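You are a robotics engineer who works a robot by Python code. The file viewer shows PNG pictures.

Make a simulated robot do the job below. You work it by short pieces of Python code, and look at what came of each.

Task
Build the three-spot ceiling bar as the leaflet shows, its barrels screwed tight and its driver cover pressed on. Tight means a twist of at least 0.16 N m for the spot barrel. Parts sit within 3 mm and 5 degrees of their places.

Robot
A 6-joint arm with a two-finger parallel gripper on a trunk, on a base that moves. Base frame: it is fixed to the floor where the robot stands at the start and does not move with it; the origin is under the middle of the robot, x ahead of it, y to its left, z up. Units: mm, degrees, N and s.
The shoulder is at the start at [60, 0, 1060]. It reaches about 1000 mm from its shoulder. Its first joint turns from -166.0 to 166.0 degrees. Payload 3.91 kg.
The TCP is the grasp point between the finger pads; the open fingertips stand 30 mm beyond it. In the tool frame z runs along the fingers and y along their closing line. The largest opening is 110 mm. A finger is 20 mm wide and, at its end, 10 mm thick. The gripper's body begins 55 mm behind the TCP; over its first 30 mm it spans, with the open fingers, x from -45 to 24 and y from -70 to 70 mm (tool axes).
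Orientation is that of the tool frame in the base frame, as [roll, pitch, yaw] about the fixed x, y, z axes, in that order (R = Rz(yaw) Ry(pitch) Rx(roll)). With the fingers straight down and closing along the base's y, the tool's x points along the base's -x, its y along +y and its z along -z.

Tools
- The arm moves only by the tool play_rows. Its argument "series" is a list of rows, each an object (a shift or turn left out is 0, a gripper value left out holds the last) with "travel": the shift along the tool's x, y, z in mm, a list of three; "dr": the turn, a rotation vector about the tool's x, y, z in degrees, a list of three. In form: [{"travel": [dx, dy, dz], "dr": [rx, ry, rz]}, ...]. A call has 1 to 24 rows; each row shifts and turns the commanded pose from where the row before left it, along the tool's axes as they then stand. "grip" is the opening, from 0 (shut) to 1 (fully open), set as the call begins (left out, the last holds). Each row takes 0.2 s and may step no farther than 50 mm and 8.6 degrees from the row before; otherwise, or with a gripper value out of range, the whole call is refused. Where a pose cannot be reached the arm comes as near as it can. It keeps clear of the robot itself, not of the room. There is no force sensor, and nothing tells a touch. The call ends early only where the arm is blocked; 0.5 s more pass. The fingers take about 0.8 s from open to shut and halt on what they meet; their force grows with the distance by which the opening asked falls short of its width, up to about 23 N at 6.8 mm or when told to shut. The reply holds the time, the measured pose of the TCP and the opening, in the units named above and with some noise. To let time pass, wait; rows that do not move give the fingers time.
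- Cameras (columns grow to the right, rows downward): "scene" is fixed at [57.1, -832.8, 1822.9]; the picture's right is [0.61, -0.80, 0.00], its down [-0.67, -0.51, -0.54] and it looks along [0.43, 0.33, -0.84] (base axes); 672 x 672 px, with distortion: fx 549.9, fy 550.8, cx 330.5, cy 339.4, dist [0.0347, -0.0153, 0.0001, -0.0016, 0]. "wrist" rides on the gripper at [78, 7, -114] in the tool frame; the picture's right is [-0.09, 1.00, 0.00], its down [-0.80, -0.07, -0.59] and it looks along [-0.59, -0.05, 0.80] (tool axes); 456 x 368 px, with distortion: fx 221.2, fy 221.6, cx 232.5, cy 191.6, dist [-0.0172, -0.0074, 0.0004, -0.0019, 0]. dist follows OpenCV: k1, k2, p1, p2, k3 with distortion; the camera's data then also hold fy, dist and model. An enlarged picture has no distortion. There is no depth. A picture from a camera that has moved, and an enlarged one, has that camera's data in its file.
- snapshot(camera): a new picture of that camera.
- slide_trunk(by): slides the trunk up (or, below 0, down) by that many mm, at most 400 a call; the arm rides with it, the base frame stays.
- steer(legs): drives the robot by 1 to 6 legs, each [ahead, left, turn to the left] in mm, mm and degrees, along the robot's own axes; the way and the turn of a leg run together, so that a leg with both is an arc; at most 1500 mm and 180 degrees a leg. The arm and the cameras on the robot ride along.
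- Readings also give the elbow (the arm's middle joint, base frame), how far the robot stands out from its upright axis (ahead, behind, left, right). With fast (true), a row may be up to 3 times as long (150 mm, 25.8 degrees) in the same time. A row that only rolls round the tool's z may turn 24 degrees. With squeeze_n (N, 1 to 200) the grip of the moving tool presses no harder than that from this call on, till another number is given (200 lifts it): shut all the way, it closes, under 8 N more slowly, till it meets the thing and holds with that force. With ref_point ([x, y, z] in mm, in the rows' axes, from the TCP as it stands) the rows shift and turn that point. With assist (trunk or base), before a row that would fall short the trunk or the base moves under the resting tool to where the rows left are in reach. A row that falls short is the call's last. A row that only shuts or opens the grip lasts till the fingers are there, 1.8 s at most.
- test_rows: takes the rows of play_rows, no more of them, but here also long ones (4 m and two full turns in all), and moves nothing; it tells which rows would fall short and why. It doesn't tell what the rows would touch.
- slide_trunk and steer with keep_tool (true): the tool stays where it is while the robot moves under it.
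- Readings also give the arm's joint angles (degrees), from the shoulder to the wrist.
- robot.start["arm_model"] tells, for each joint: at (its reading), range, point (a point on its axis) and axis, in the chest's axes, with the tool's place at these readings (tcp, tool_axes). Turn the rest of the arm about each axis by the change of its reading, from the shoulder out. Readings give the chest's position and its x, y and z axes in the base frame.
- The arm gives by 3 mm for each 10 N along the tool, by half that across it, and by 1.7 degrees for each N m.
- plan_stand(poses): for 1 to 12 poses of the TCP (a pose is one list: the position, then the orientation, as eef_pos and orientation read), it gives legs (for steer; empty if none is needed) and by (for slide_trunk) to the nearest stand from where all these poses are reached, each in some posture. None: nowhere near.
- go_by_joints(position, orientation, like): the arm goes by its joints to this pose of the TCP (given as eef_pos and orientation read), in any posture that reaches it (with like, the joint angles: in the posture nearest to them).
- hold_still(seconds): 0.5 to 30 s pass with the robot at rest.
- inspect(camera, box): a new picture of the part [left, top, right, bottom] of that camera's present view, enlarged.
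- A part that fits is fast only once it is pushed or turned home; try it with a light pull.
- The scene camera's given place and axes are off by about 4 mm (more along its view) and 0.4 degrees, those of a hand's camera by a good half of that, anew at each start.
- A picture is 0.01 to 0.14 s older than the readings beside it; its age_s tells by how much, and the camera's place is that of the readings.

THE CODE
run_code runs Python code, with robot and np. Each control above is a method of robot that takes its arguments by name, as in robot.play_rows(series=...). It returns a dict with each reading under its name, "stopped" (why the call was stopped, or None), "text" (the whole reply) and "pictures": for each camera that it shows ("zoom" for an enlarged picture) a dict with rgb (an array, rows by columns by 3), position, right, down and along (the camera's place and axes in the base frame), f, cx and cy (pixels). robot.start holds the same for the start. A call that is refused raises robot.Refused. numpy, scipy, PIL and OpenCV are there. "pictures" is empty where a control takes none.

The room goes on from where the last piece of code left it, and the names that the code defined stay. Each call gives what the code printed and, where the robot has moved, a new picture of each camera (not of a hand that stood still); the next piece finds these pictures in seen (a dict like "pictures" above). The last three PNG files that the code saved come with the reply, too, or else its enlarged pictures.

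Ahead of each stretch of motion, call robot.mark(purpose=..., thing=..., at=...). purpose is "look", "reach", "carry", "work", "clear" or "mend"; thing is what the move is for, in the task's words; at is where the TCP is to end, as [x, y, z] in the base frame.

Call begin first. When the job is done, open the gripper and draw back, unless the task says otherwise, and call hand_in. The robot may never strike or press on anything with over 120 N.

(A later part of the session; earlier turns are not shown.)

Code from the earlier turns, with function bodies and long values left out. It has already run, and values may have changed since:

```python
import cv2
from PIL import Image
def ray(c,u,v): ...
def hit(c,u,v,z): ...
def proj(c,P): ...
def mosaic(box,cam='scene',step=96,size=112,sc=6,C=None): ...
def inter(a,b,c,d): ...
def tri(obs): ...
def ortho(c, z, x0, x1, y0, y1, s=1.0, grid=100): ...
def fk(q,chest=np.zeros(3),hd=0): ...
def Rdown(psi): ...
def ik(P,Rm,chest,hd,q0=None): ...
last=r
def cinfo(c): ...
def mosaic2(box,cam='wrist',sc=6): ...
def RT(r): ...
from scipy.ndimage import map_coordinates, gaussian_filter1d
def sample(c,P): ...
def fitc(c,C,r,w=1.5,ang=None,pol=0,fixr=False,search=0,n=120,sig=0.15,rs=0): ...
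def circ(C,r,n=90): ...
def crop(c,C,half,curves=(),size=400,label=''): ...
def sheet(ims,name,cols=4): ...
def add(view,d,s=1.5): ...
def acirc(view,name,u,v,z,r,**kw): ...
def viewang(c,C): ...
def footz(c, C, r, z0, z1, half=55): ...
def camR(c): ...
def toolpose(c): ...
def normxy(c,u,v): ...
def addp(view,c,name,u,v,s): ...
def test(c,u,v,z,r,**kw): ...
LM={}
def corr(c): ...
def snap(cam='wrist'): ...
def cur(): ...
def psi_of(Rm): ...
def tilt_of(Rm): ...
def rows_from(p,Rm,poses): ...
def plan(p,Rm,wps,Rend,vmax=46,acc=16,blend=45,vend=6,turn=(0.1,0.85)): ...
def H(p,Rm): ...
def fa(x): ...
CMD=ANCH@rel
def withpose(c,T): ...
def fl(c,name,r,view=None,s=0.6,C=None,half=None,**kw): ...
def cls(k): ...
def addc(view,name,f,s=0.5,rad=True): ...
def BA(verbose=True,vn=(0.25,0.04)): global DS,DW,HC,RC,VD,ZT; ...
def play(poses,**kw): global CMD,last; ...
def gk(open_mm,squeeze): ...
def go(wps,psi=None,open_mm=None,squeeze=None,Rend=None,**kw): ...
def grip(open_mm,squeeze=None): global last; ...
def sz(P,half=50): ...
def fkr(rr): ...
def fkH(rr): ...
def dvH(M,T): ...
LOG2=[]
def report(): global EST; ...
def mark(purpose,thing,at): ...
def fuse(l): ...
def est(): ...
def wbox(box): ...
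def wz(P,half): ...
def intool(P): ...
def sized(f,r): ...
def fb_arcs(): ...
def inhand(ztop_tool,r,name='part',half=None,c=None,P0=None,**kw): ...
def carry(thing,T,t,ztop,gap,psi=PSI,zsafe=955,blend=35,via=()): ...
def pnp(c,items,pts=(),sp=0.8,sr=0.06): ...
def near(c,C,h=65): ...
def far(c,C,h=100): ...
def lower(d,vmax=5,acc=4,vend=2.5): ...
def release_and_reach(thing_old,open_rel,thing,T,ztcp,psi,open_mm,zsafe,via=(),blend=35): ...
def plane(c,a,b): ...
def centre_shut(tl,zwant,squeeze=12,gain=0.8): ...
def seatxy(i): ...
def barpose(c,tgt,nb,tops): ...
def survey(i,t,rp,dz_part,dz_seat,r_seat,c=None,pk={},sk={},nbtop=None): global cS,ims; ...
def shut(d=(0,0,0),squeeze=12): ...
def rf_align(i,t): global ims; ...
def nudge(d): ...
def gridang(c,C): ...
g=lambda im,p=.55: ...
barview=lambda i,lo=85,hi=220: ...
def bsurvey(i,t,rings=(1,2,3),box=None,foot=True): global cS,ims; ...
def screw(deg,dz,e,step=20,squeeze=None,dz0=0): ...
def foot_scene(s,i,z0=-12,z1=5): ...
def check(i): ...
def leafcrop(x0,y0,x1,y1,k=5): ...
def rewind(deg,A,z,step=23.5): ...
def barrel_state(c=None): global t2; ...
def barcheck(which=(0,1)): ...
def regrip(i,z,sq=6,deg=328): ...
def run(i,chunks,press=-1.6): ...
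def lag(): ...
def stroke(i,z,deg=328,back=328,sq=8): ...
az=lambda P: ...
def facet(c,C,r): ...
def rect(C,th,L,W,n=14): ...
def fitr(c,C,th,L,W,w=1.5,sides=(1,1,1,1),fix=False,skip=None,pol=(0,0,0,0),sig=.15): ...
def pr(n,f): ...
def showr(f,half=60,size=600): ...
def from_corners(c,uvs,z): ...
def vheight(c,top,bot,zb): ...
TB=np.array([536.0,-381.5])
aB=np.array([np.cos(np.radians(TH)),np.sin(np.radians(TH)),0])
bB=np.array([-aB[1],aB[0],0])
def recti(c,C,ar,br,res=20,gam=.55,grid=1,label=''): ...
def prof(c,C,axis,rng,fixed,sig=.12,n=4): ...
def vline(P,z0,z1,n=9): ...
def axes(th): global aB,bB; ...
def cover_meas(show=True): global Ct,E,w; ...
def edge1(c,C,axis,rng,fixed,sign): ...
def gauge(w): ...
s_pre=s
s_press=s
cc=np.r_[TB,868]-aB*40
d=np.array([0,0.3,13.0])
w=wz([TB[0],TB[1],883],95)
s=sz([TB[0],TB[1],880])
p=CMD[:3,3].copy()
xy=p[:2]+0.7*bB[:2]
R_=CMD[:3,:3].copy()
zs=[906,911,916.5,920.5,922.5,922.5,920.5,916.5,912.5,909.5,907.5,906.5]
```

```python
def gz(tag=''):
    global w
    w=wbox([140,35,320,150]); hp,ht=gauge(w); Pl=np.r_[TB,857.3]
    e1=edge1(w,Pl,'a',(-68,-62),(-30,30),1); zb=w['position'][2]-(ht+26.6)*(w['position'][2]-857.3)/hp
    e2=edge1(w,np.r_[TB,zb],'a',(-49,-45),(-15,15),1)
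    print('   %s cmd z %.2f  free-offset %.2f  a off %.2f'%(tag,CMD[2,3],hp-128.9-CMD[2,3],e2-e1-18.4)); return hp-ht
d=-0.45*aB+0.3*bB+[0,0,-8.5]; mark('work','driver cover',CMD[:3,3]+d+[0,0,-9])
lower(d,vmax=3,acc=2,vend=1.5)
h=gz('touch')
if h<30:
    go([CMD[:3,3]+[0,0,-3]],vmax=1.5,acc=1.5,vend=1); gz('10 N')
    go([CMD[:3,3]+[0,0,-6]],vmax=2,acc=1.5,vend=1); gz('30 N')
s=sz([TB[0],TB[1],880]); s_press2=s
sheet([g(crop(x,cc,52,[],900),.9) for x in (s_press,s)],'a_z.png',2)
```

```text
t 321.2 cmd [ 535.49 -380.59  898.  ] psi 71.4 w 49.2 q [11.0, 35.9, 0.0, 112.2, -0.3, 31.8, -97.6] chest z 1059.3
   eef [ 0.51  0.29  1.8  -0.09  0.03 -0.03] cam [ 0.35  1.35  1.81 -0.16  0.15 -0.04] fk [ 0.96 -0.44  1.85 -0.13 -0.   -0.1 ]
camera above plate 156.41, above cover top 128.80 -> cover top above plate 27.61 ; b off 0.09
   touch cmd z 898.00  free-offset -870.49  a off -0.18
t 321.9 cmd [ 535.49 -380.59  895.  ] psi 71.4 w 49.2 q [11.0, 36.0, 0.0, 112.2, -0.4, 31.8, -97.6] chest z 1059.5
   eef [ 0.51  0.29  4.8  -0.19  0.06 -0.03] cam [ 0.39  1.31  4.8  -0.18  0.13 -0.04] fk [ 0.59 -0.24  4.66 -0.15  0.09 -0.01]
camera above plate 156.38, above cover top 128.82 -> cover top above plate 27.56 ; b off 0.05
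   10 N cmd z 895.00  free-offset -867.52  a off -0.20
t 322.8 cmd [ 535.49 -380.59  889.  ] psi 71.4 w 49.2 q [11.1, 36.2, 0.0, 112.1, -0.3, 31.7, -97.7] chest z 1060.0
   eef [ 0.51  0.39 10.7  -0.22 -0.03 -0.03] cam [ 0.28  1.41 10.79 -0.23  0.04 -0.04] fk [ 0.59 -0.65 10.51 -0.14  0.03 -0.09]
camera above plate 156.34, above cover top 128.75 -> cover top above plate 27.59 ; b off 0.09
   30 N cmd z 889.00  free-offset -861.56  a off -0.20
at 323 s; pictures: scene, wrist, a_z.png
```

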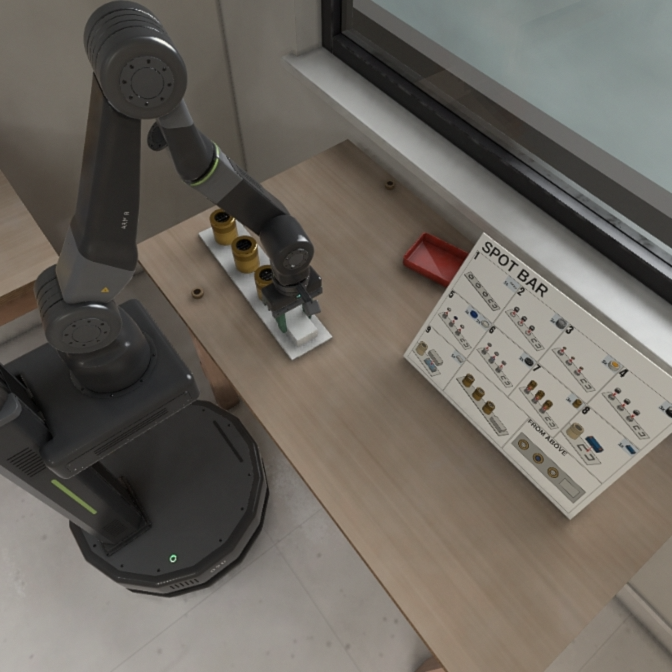

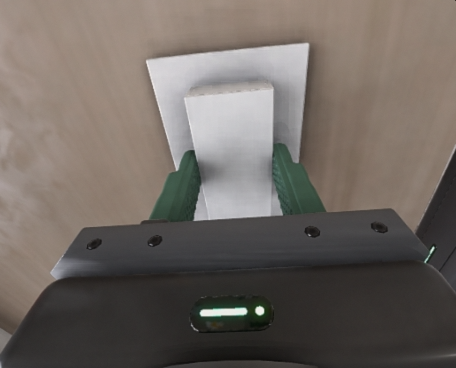

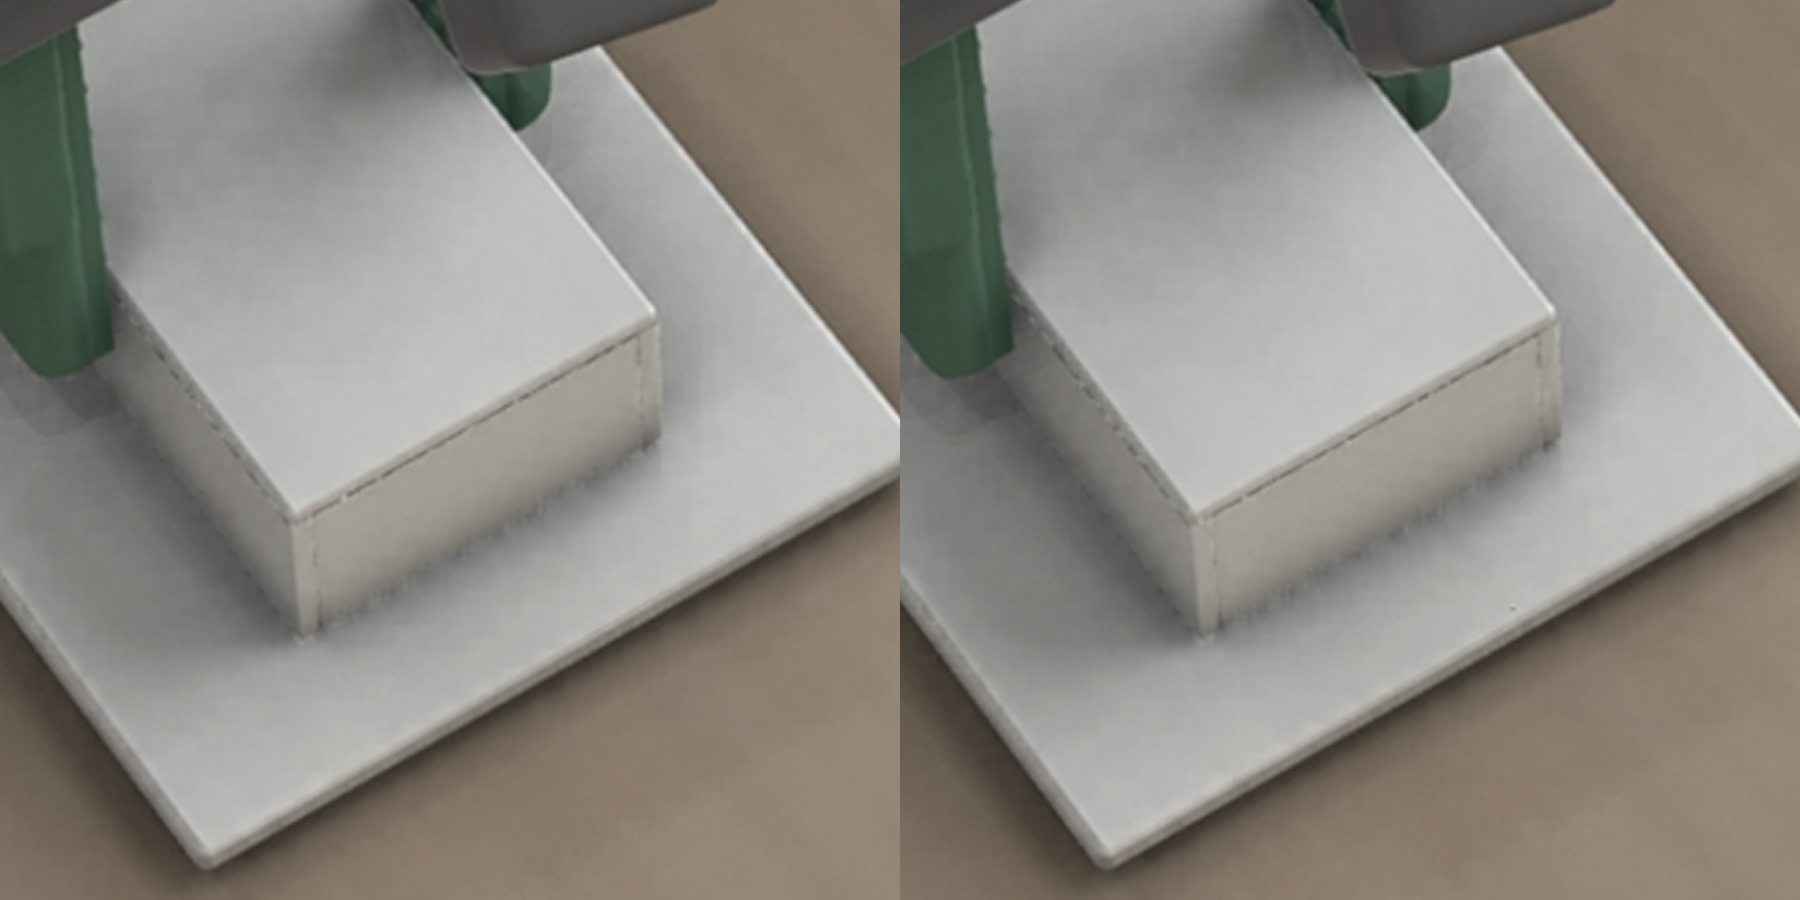

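```python
p=CMD[:3,3].copy(); mark('work','driver cover',[p[0],p[1],899.8])
R_=CMD[:3,:3].copy()
play([(np.r_[p[:2],z],R_) for z in (891,893.5,895.7,897.2,898.2,898.9)])
h=gz('neutral')
if h<27.9:
    play([(np.r_[p[:2],z],R_) for z in (899.4,899.8)]); h=gz('pull')
s=sz([TB[0],TB[1],880])
sheet([g(crop(x,cc,52,[],900),.9) for x in (s_press2,s)],'a_z.png',2)
```

```text
t 324.1 cmd [ 535.49 -380.59  898.9 ] psi 71.4 w 49.2 q [11.1, 35.9, 0.0, 112.3, -0.3, 31.7, -97.7] chest z 1059.7
   eef [ 0.51  0.29  0.8  -0.22 -0.03 -0.13] cam [ 0.17  0.16 -0.62 -0.15  0.06 -0.06] fk [-0.03  0.12  1.11 -0.14  0.   -0.09]
camera above plate 156.27, above cover top 128.72 -> cover top above plate 27.56 ; b off -0.00
   neutral cmd z 898.90  free-offset -871.53  a off -0.28
t 324.6 cmd [ 535.49 -380.59  899.8 ] psi 71.4 w 49.2 q [11.0, 35.9, 0.0, 112.4, -0.3, 31.6, -97.7] chest z 1059.9
   eef [ 0.51  0.29 -0.1  -0.32  0.   -0.13] cam [ 0.19  0.12 -1.44 -0.17  0.05 -0.06] fk [ 0.01  0.62  0.05 -0.13  0.01  0.01]
camera above plate 156.33, above cover top 128.76 -> cover top above plate 27.57 ; b off -0.03
   pull cmd z 899.80  free-offset -872.37  a off -0.26
at 325 s; pictures: scene, wrist, a_z.png
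```

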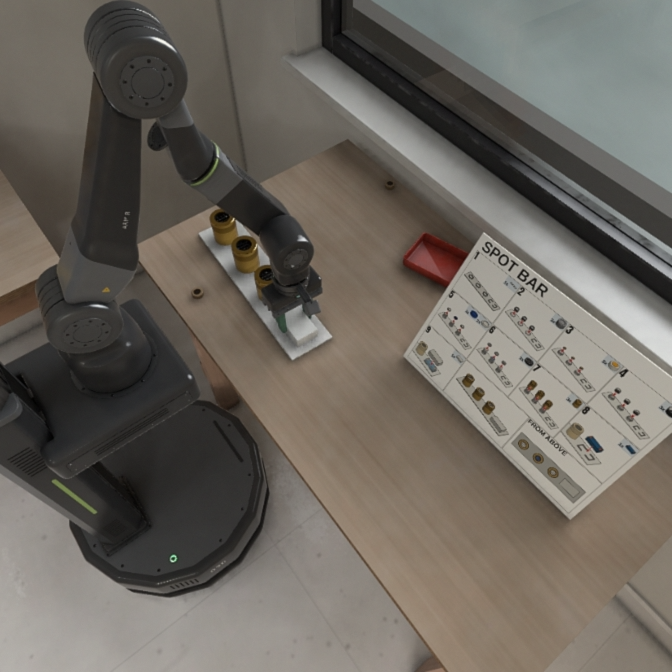

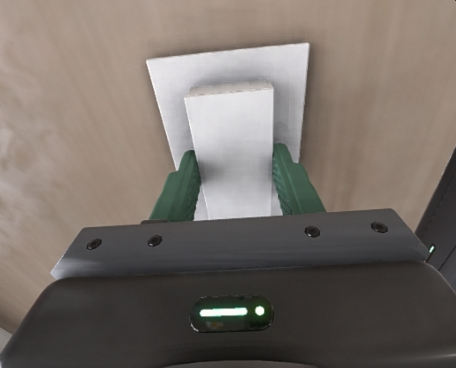

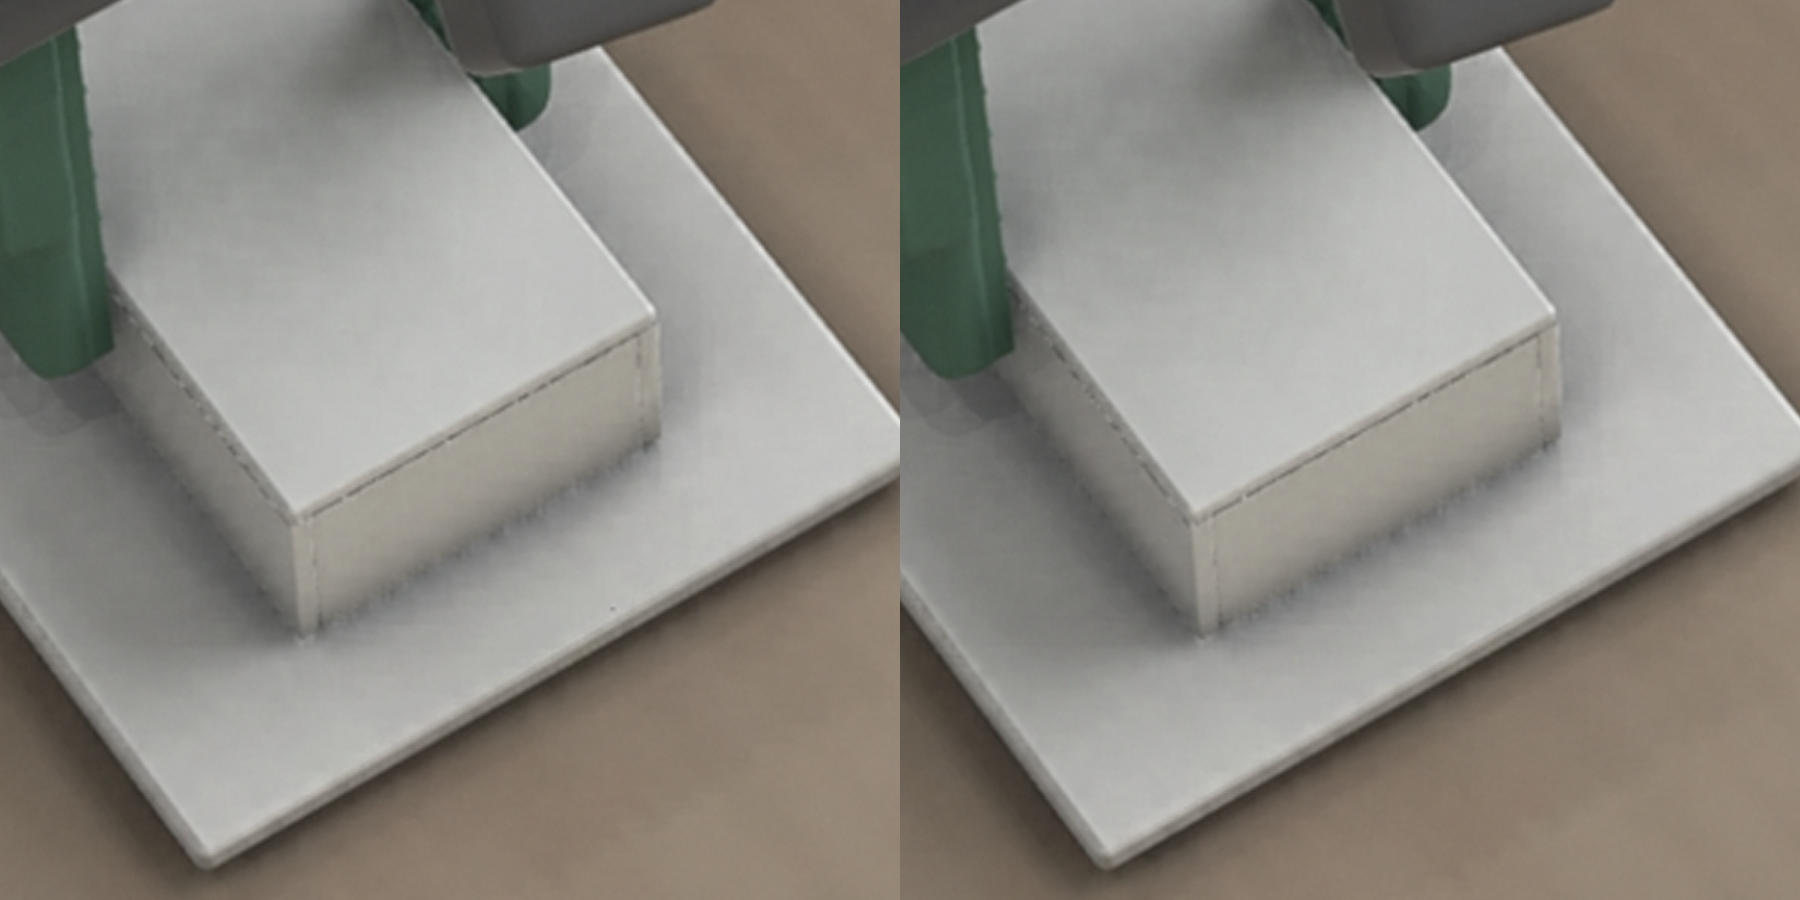

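```python
print(len(LOG2), LOG2[-1].keys())
prev=None
for i,l in enumerate(LOG2):
    c=l['cmd']; dz=np.mean([dvH(l[k],c)[2] for k in('eef','cam','fk')])
    if prev is not None:
        d=c[:3,3]-prev['cmd'][:3,3]; pdz=np.mean([dvH(prev[k],prev['cmd'])[2] for k in('eef','cam','fk')])
        if (d[2]>0.2 and np.hypot(*d[:2])<30) or (np.linalg.norm(d)<6 and abs(d[2])>0.2) or i>len(LOG2)-22:
            print(i,'cmd',c[:3,3].round(1),'step',d.round(1),'dev z before %.1f after %.1f'%(pdz,dz),'w',l.get('w',''))
    prev=l
```

```text
160 dict_keys(['cmd', 'eef', 'cam', 'fk', 'r'])
5 cmd [ 525.9 -694.9  896. ] step [-0.4  1.3  2.5] dev z before -1.8 after -0.3 w 
15 cmd [ 791.7 -142.3  885.1] step [ 0.6  1.3 -0.7] dev z before 0.2 after -0.2 w 
20 cmd [ 559.3 -506.5  884.8] step [ 1.7 -0.8 -0.5] dev z before 0.4 after 0.7 w 
25 cmd [ 476.  -742.7  884.8] step [ 1.7 -1.2 -1.5] dev z before 0.6 after -0.3 w 
27 cmd [ 568.9 -282.2  912.8] step [-0.7 -0.2 -5.9] dev z before -1.1 after -0.9 w 
30 cmd [ 461.3 -626.6  886.5] step [ 0.7 -2.2 -1.3] dev z before 0.1 after 0.6 w 
33 cmd [ 568.2 -282.   917.1] step [-0.8  1.8  0.2] dev z before 1.5 after 0.9 w 
36 cmd [ 503.2 -811.4  888. ] step [ 1.5 -0.6  0.2] dev z before -2.0 after -1.5 w 
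46 cmd [ 423.1 -340.   886.4] step [ 0.6 -0.6  0.7] dev z before -1.2 after 0.0 w 
56 cmd [ 396.  -834.8  885. ] step [ 0.6 -1.3 -1.9] dev z before 0.2 after 0.0 w 
61 cmd [ 399.3 -544.3  883.3] step [ 0.4  1.  -0.3] dev z before -0.5 after 0.2 w 
64 cmd [ 569.5 -282.7  939.4] step [-0.2 -0.4 -1. ] dev z before 2.9 after 4.0 w 
65 cmd [ 569.5 -282.7  940.9] step [0.  0.  1.5] dev z before 4.0 after 0.2 w 
81 cmd [ 600.4 -187.9  932.6] step [-2.2 -0.7  1. ] dev z before 4.5 after 3.1 w 
83 cmd [ 602.5 -186.4  932.1] step [ 1.2 -0.8 -0.4] dev z before 2.3 after 3.2 w 
85 cmd [ 601.4 -187.   934. ] step [-1.2 -0.6  1.9] dev z before 1.1 after -0.2 w 
87 cmd [ 602.  -186.9  932.3] step [ 0.6  0.2 -1.7] dev z before 0.1 after 0.5 w 
88 cmd [ 601.9 -187.4  931. ] step [-0.1 -0.5 -1.4] dev z before 0.5 after 1.6 w 
89 cmd [ 601.4 -187.2  930.4] step [-0.5  0.2 -0.5] dev z before 1.6 after 1.4 w 
91 cmd [ 601.4 -187.   932. ] step [-0.   0.2  1.6] dev z before 1.1 after 0.3 w 
93 cmd [ 601.  -187.2  929.8] step [-0.4 -0.2 -2.2] dev z before 0.5 after 1.5 w 
94 cmd [ 601.  -186.8  929.2] step [-0.   0.4 -0.6] dev z before 1.5 after 2.2 w 
95 cmd [ 601.4 -186.9  928.6] step [ 0.4 -0.1 -0.6] dev z before 2.2 after 1.5 w 
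97 cmd [ 601.4 -187.   930. ] step [ 0.  -0.1  1.4] dev z before 0.1 after -0.1 w 
99 cmd [ 600.6 -187.8  928. ] step [-0.8 -0.8 -2. ] dev z before 0.7 after 1.5 w 
101 cmd [ 600.2 -187.8  927.1] step [ 0.  -0.  -0.8] dev z before 1.0 after 1.5 w 
105 cmd [1006.3 -194.5  921.8] step [ 0.4 -0.8 -1.3] dev z before -0.3 after -1.0 w 
108 cmd [633.2 -92.8 931.7] step [-0.1  0.2 -1.3] dev z before 3.2 after 2.4 w 
110 cmd [632.9 -93.  934. ] step [-0.3 -0.2  2.3] dev z before 0.2 after 0.7 w 
112 cmd [632.8 -92.9 930.6] step [-0.1  0.2 -3.4] dev z before 1.2 after 2.0 w 
114 cmd [632.9 -93.  932. ] step [ 0.1 -0.2  1.4] dev z before 1.0 after 1.3 w 
116 cmd [632.9 -93.  928.6] step [-0.   0.  -3.4] dev z before 1.0 after 2.7 w 
118 cmd [632.9 -93.  930. ] step [ 0.  -0.   1.4] dev z before 1.1 after 2.0 w 
120 cmd [632.4 -93.5 927.9] step [-0.5 -0.5 -2.1] dev z before 1.8 after 3.1 w 
123 cmd [ 412.9 -699.7  920.8] step [-0.5 -1.8 -1.2] dev z before 1.0 after 1.5 w 
126 cmd [ 570.2 -282.   933. ] step [ 0.1  0.6 -0.6] dev z before 4.5 after 2.9 w 
128 cmd [ 569.1 -282.1  934.5] step [-1.1 -0.1  1.5] dev z before -0.7 after 0.7 w 
130 cmd [ 569.1 -281.8  931.1] step [ 0.1  0.3 -3.4] dev z before 0.8 after 1.5 w 
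132 cmd [ 569.1 -282.1  932.5] step [-0.1 -0.3  1.4] dev z before 0.4 after 1.1 w 
134 cmd [ 569.1 -281.9  929.1] step [ 0.   0.2 -3.4] dev z before 1.0 after 2.7 w 
136 cmd [ 569.1 -282.1  930.5] step [-0.  -0.2  1.4] dev z before 0.9 after 1.0 w 
138 cmd [ 569.1 -282.1  928.4] step [ 0.   0.  -2.1] dev z before 0.9 after 3.0 w 
139 cmd [ 569.1 -282.1  928.4] step [ 0. -0.  0.] dev z before 3.0 after 2.4 w 
140 cmd [ 569.1 -282.1  928.4] step [0. 0. 0.] dev z before 2.4 after 1.2 w 
141 cmd [ 777.2 -413.6  888.5] step [ 208.1 -131.5  -39.9] dev z before 1.2 after 2.3 w 
142 cmd [ 776.4 -413.9  886.5] step [-0.8 -0.3 -2. ] dev z before 2.3 after 1.7 w 
143 cmd [ 536.3 -380.7  907.5] step [-240.1   33.3   21. ] dev z before 1.7 after 1.3 w 
144 cmd [ 536.  -380.3  893.9] step [ -0.3   0.4 -13.6] dev z before 1.3 after 2.1 w 
145 cmd [ 536.  -380.3  892.6] step [ 0.   0.  -1.3] dev z before 2.1 after 3.4 w 
146 cmd [ 536.  -380.3  892.6] step [0. 0. 0.] dev z before 3.4 after 2.0 w 
147 cmd [ 859.6 -260.2  891. ] step [323.6 120.1  -1.6] dev z before 2.0 after 1.3 w 
148 cmd [ 860.3 -262.5  890.7] step [ 0.7 -2.3 -0.3] dev z before 1.3 after 1.9 w 
149 cmd [ 535.7 -380.9  925.2] step [-324.5 -118.4   34.5] dev z before 1.9 after 4.6 w 
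150 cmd [ 536.4 -380.7  907.2] step [  0.7   0.2 -18. ] dev z before 4.6 after 2.9 w 
151 cmd [ 536.8 -380.9  897.5] step [ 0.4 -0.2 -9.7] dev z before 2.9 after 2.9 w 
152 cmd [ 536.6 -380.8  890.5] step [-0.2  0.1 -7. ] dev z before 2.9 after 9.4 w 
153 cmd [ 536.6 -380.5  903.5] step [ 0.   0.3 13. ] dev z before 9.4 after 2.2 w 
154 cmd [ 535.9 -380.3  906.5] step [-0.7  0.2  3. ] dev z before 2.2 after 1.1 w 
155 cmd [ 535.5 -380.6  898. ] step [-0.4 -0.3 -8.5] dev z before 1.1 after 1.8 w 
156 cmd [ 535.5 -380.6  895. ] step [ 0.  0. -3.] dev z before 1.8 after 4.8 w 
157 cmd [ 535.5 -380.6  889. ] step [ 0.  0. -6.] dev z before 4.8 after 10.7 w 
158 cmd [ 535.5 -380.6  898.9] step [0.  0.  9.9] dev z before 10.7 after 0.4 w 
159 cmd [ 535.5 -380.6  899.8] step [0.  0.  0.9] dev z before 0.4 after -0.5 w
at 325 s; pictures: none, as the robot has not moved
```

```python
p=CMD[:3,3].copy(); mark('clear','driver cover',[p[0]-20,p[1]-15,1030])
grip(74)
w=wbox([140,35,320,150]); Pl=np.r_[TB,857.3]; h_=w['position'][2]-857.3
l,r=edge1(w,Pl,'b',(-53,-47),(-40,-15),1),edge1(w,Pl,'b',(47,53),(-40,-15),-1); hp=h_*99.6/(r-l)
zt=w['position'][2]-(hp-27.56)*h_/hp; T=np.r_[TB,zt]
l2=edge1(w,T,'b',(-27.5,-22.5),(-42,-22),1); l3=edge1(w,T,'b',(l2+.3,l2+1.2),(-42,-22),-1); r3=edge1(w,T,'b',(l3+48,l3+48.9),(-42,-22),-1)
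ht=(w['position'][2]-zt)*48.55/(r3-l3)
print('camera above plate %.2f (was 156.33); cover top above plate %.2f; b off %.2f'%(hp,hp-ht,(l3+r3)/2-(l+r)/2))
s=sz([TB[0],TB[1],880])
sheet([g(crop(x,cc,52,[],900),.9) for x in (s_press2,s)],'a_z.png',2)
```

```text
t 325.4 cmd [ 535.49 -380.59  899.8 ] psi 71.4 w 74.2 q [11.0, 35.8, 0.0, 112.3, -0.3, 31.8, -97.7] chest z 1059.9
   eef [ 1.91  0.99  0.6  -0.28  0.1  -0.13] cam [ 0.95 -0.62  0.02 -0.22  0.01 -0.14] fk [ 0.31  0.88  1.07 -0.15  0.    0.01]
camera above plate 157.00 (was 156.33); cover top above plate 27.60; b off 0.06
at 325 s; pictures: scene, wrist, a_z.png
```

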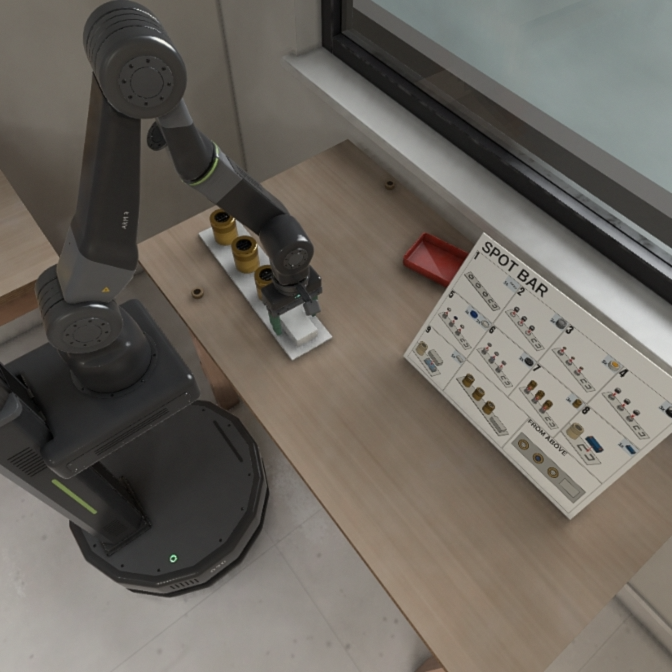

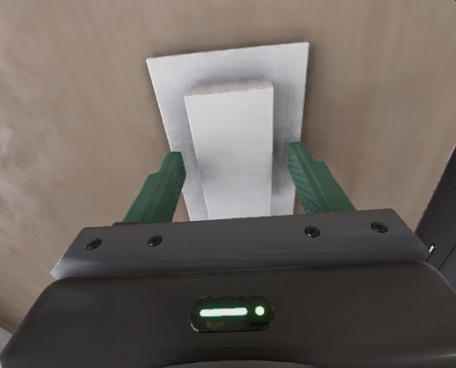

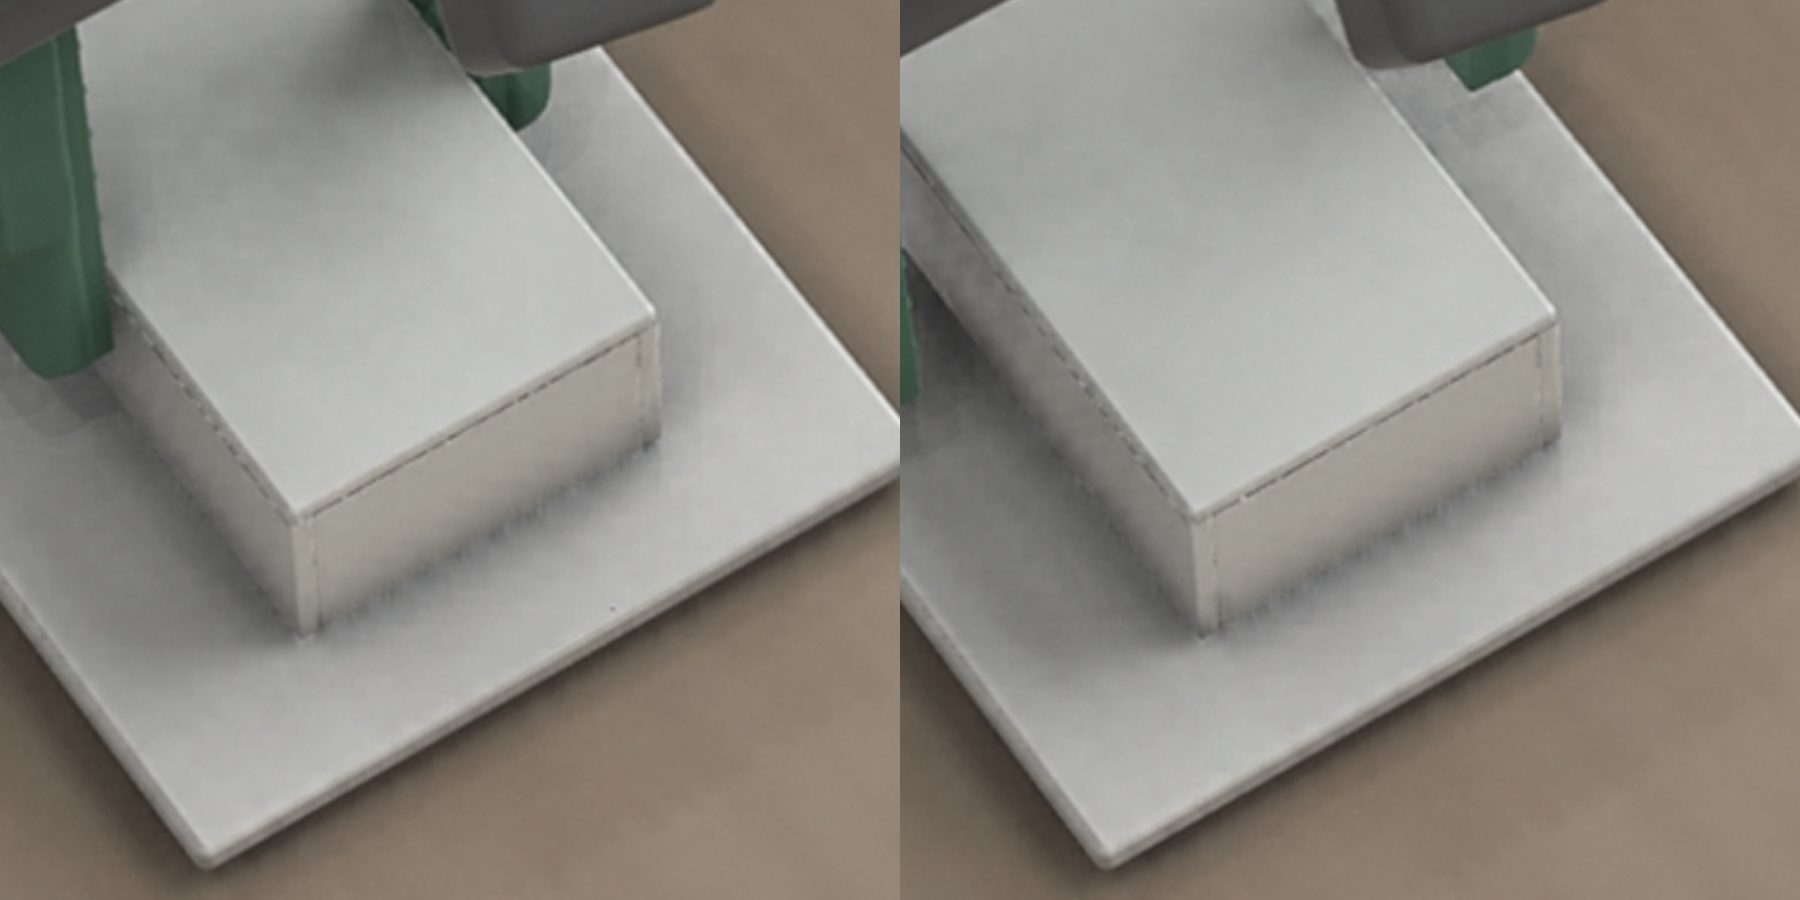

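```python
def shift_on(sa,sb,P,half=9):
    n=120; xs=np.linspace(-half,half,n); X,Y=np.meshgrid(xs,xs); Pg=P+X[...,None]*aB+Y[...,None]*bB
    A=sample(sa,Pg)[0].mean(2); B=sample(sb,Pg)[0].mean(2)
    from scipy.ndimage import gaussian_filter
    A=A-gaussian_filter(A,12); B=B-gaussian_filter(B,12); A/=A.std(); B/=B.std()
    q,Wm=cv2.findTransformECC(A.astype(np.float32),B.astype(np.float32),np.eye(2,3,dtype=np.float32),cv2.MOTION_TRANSLATION)
    return (Wm[:,2]*2*half/(n-1)).round(3),round(q,3)
for nm,x in dict(before_press1=s_pre,press2=s_press2,now=s).items():
    print(nm,[shift_on(s_press,x,np.r_[TB,884.5]-aB*46+bB*b_) for b_ in (-24,24)],'plate',shift_on(s_press,x,np.r_[TB,857.3]-aB*63+bB*48))
```

```text
before_press1 [(array([ 0.19, -0.84], dtype=float32), 0.94), (array([ 0.33, -0.89], dtype=float32), 0.913)] plate (array([-0.01,  0.01], dtype=float32), 0.997)
press2 [(array([0.02, 0.01], dtype=float32), 0.991), (array([-0.,  0.], dtype=float32), 0.984)] plate (array([ 0., -0.], dtype=float32), 0.999)
now [(array([0.  , 0.01], dtype=float32), 0.988), (array([0.01, 0.  ], dtype=float32), 0.987)] plate (array([-0.01,  0.  ], dtype=float32), 0.997)
at 325 s; pictures: none, as the robot has not moved
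```

```python
p=CMD[:3,3].copy(); tgt=np.array([p[0],p[1],1050.]); mark('clear','driver cover',tgt)
go([tgt],vmax=40,acc=14,vend=6)
barcheck((0,1,2))
for k in ('r1','r2','r3'):
    pass
ims_=[g(crop(sz(np.r_[LM[k][:2],895]),np.r_[LM[k][:2],895],62,[],500),.8) for k in ('r1','r2','r3')]
s=sz([TB[0],TB[1],875]); ims_.append(g(crop(s,np.r_[TB,872],68,[],500),.9))
sheet(ims_,'a_z.png',4)
print([shift_on(s_press,s,np.r_[TB,884.5]-aB*46+bB*b_) for b_ in (-24,24)])
full=robot.snapshot(camera='scene')['pictures']['scene']
Image.fromarray(np.hstack([robot.start['pictures']['scene']['rgb'],full['rgb']])).resize((2016,1008),Image.LANCZOS).save('a_full.png')
```

```text
t 327.2 cmd [ 535.49 -380.59 1050.  ] psi 71.4 w 74.2 q [11.0, 16.7, 0.0, 104.6, -0.2, 58.6, -97.8] chest z 1059.9
   eef [-1.19  1.39  0.3  -0.32  0.   -0.13] cam [-1.12  0.76 -0.64 -0.25  0.06 -0.07] fk [-1.45  1.53  1.57 -0.17 -0.01 -0.04]
  bar corners moved (-0.04 0.11 q0.99) (0.02 -0.04 q0.99) (0.13 -0.03 q1.00)
[(array([0., 0.], dtype=float32), 0.984), (array([-0.,  0.], dtype=float32), 0.969)]
at 327 s; pictures: scene, wrist, a_z.png
```

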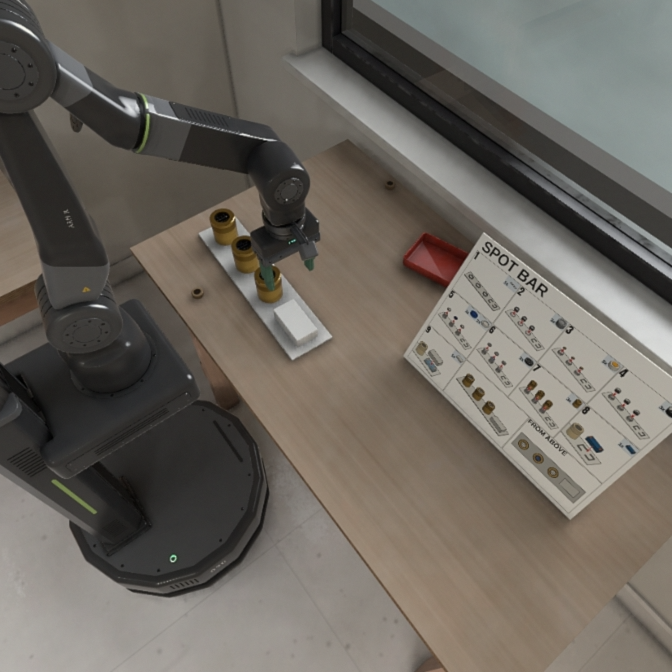

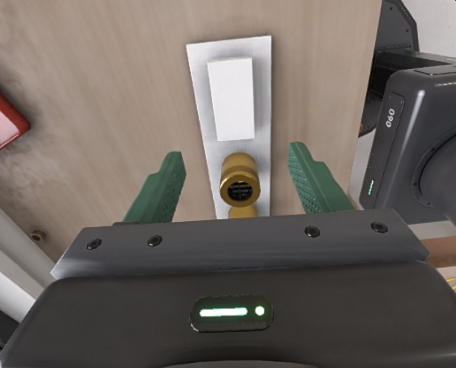

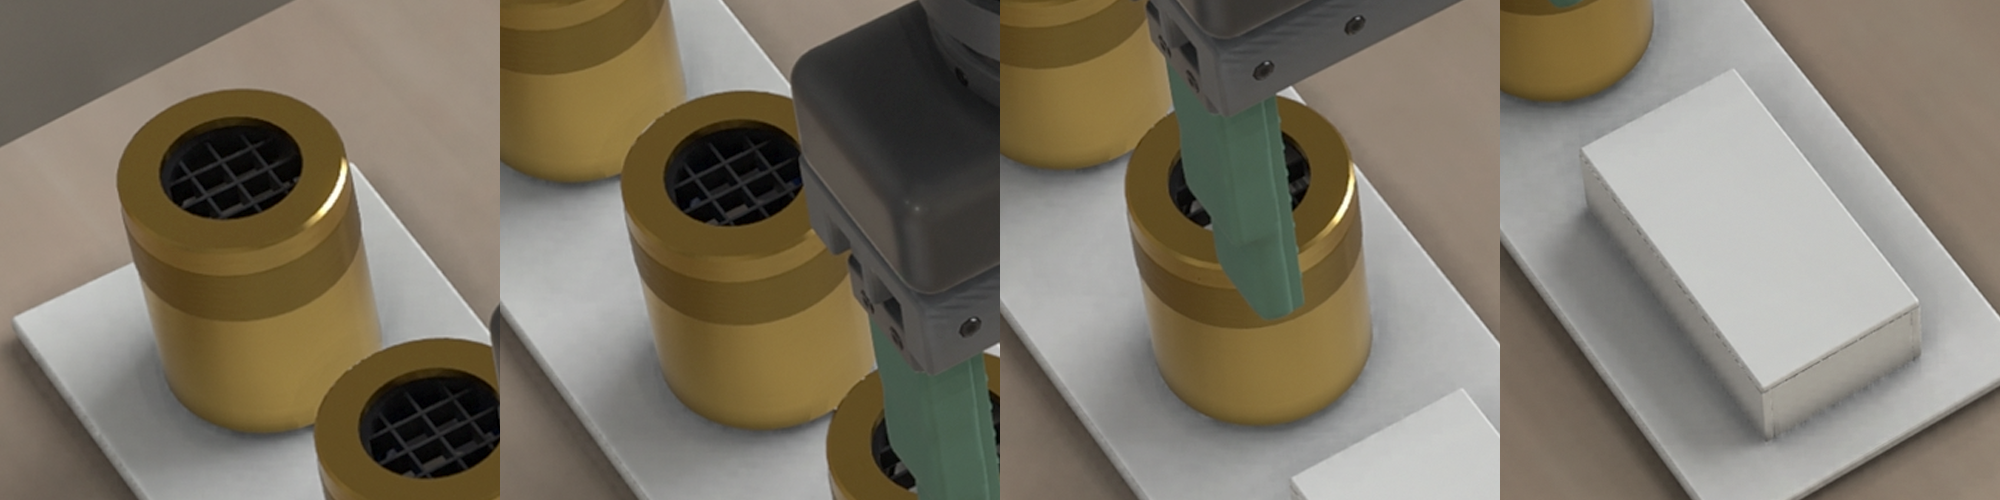

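View a_full.png

```text
The path a_full.png is not an absolute path, it should start with `/`. Maybe you meant /a_full.png?
```

```python
a=robot.start['pictures']['scene']['rgb']; b=full['rgb']
im=np.hstack([a[100:560,110:672],b[100:560,110:672]])
Image.fromarray(im).resize((im.shape[1]*7//4,im.shape[0]*7//4),Image.LANCZOS).save('b_cmp.png')
w=wbox([165,25,305,225])
Image.fromarray(g(w['rgb'],.75)).save('b_w.png')
for i in range(3):
    try: print(i,foot_scene(sz(np.r_[LM['r%d'%(i+1)][:2],885]),i+1))
    except Exception as e: print('foot',i,repr(e))
```

```text
0 -7.85
1 -7.8
2 -7.25
at 327 s; pictures: b_cmp.png, b_w.png
```

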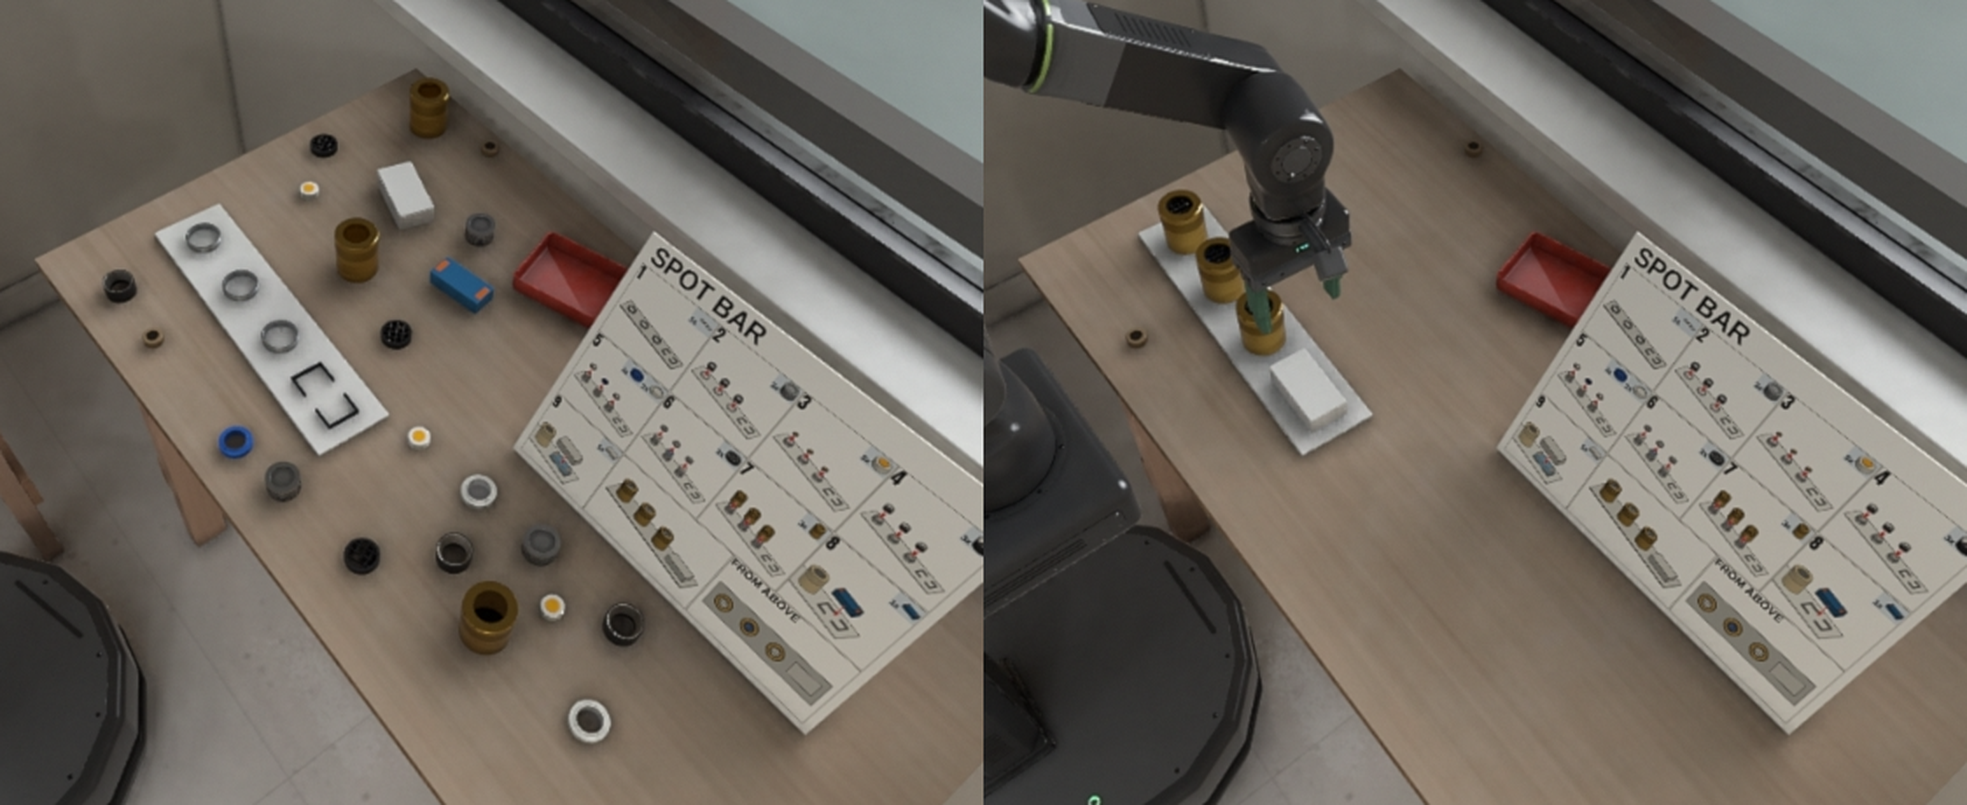

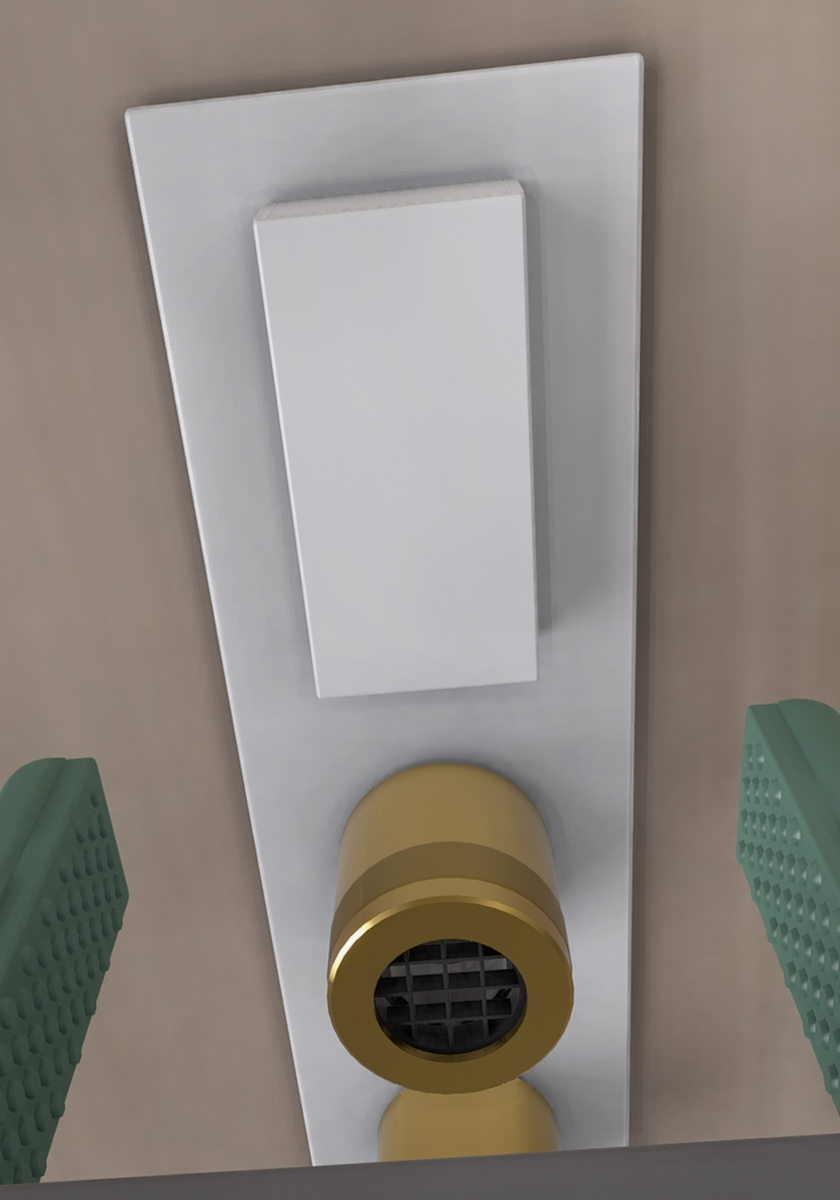

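Request:
hand_in()

```text
Handed in.
```

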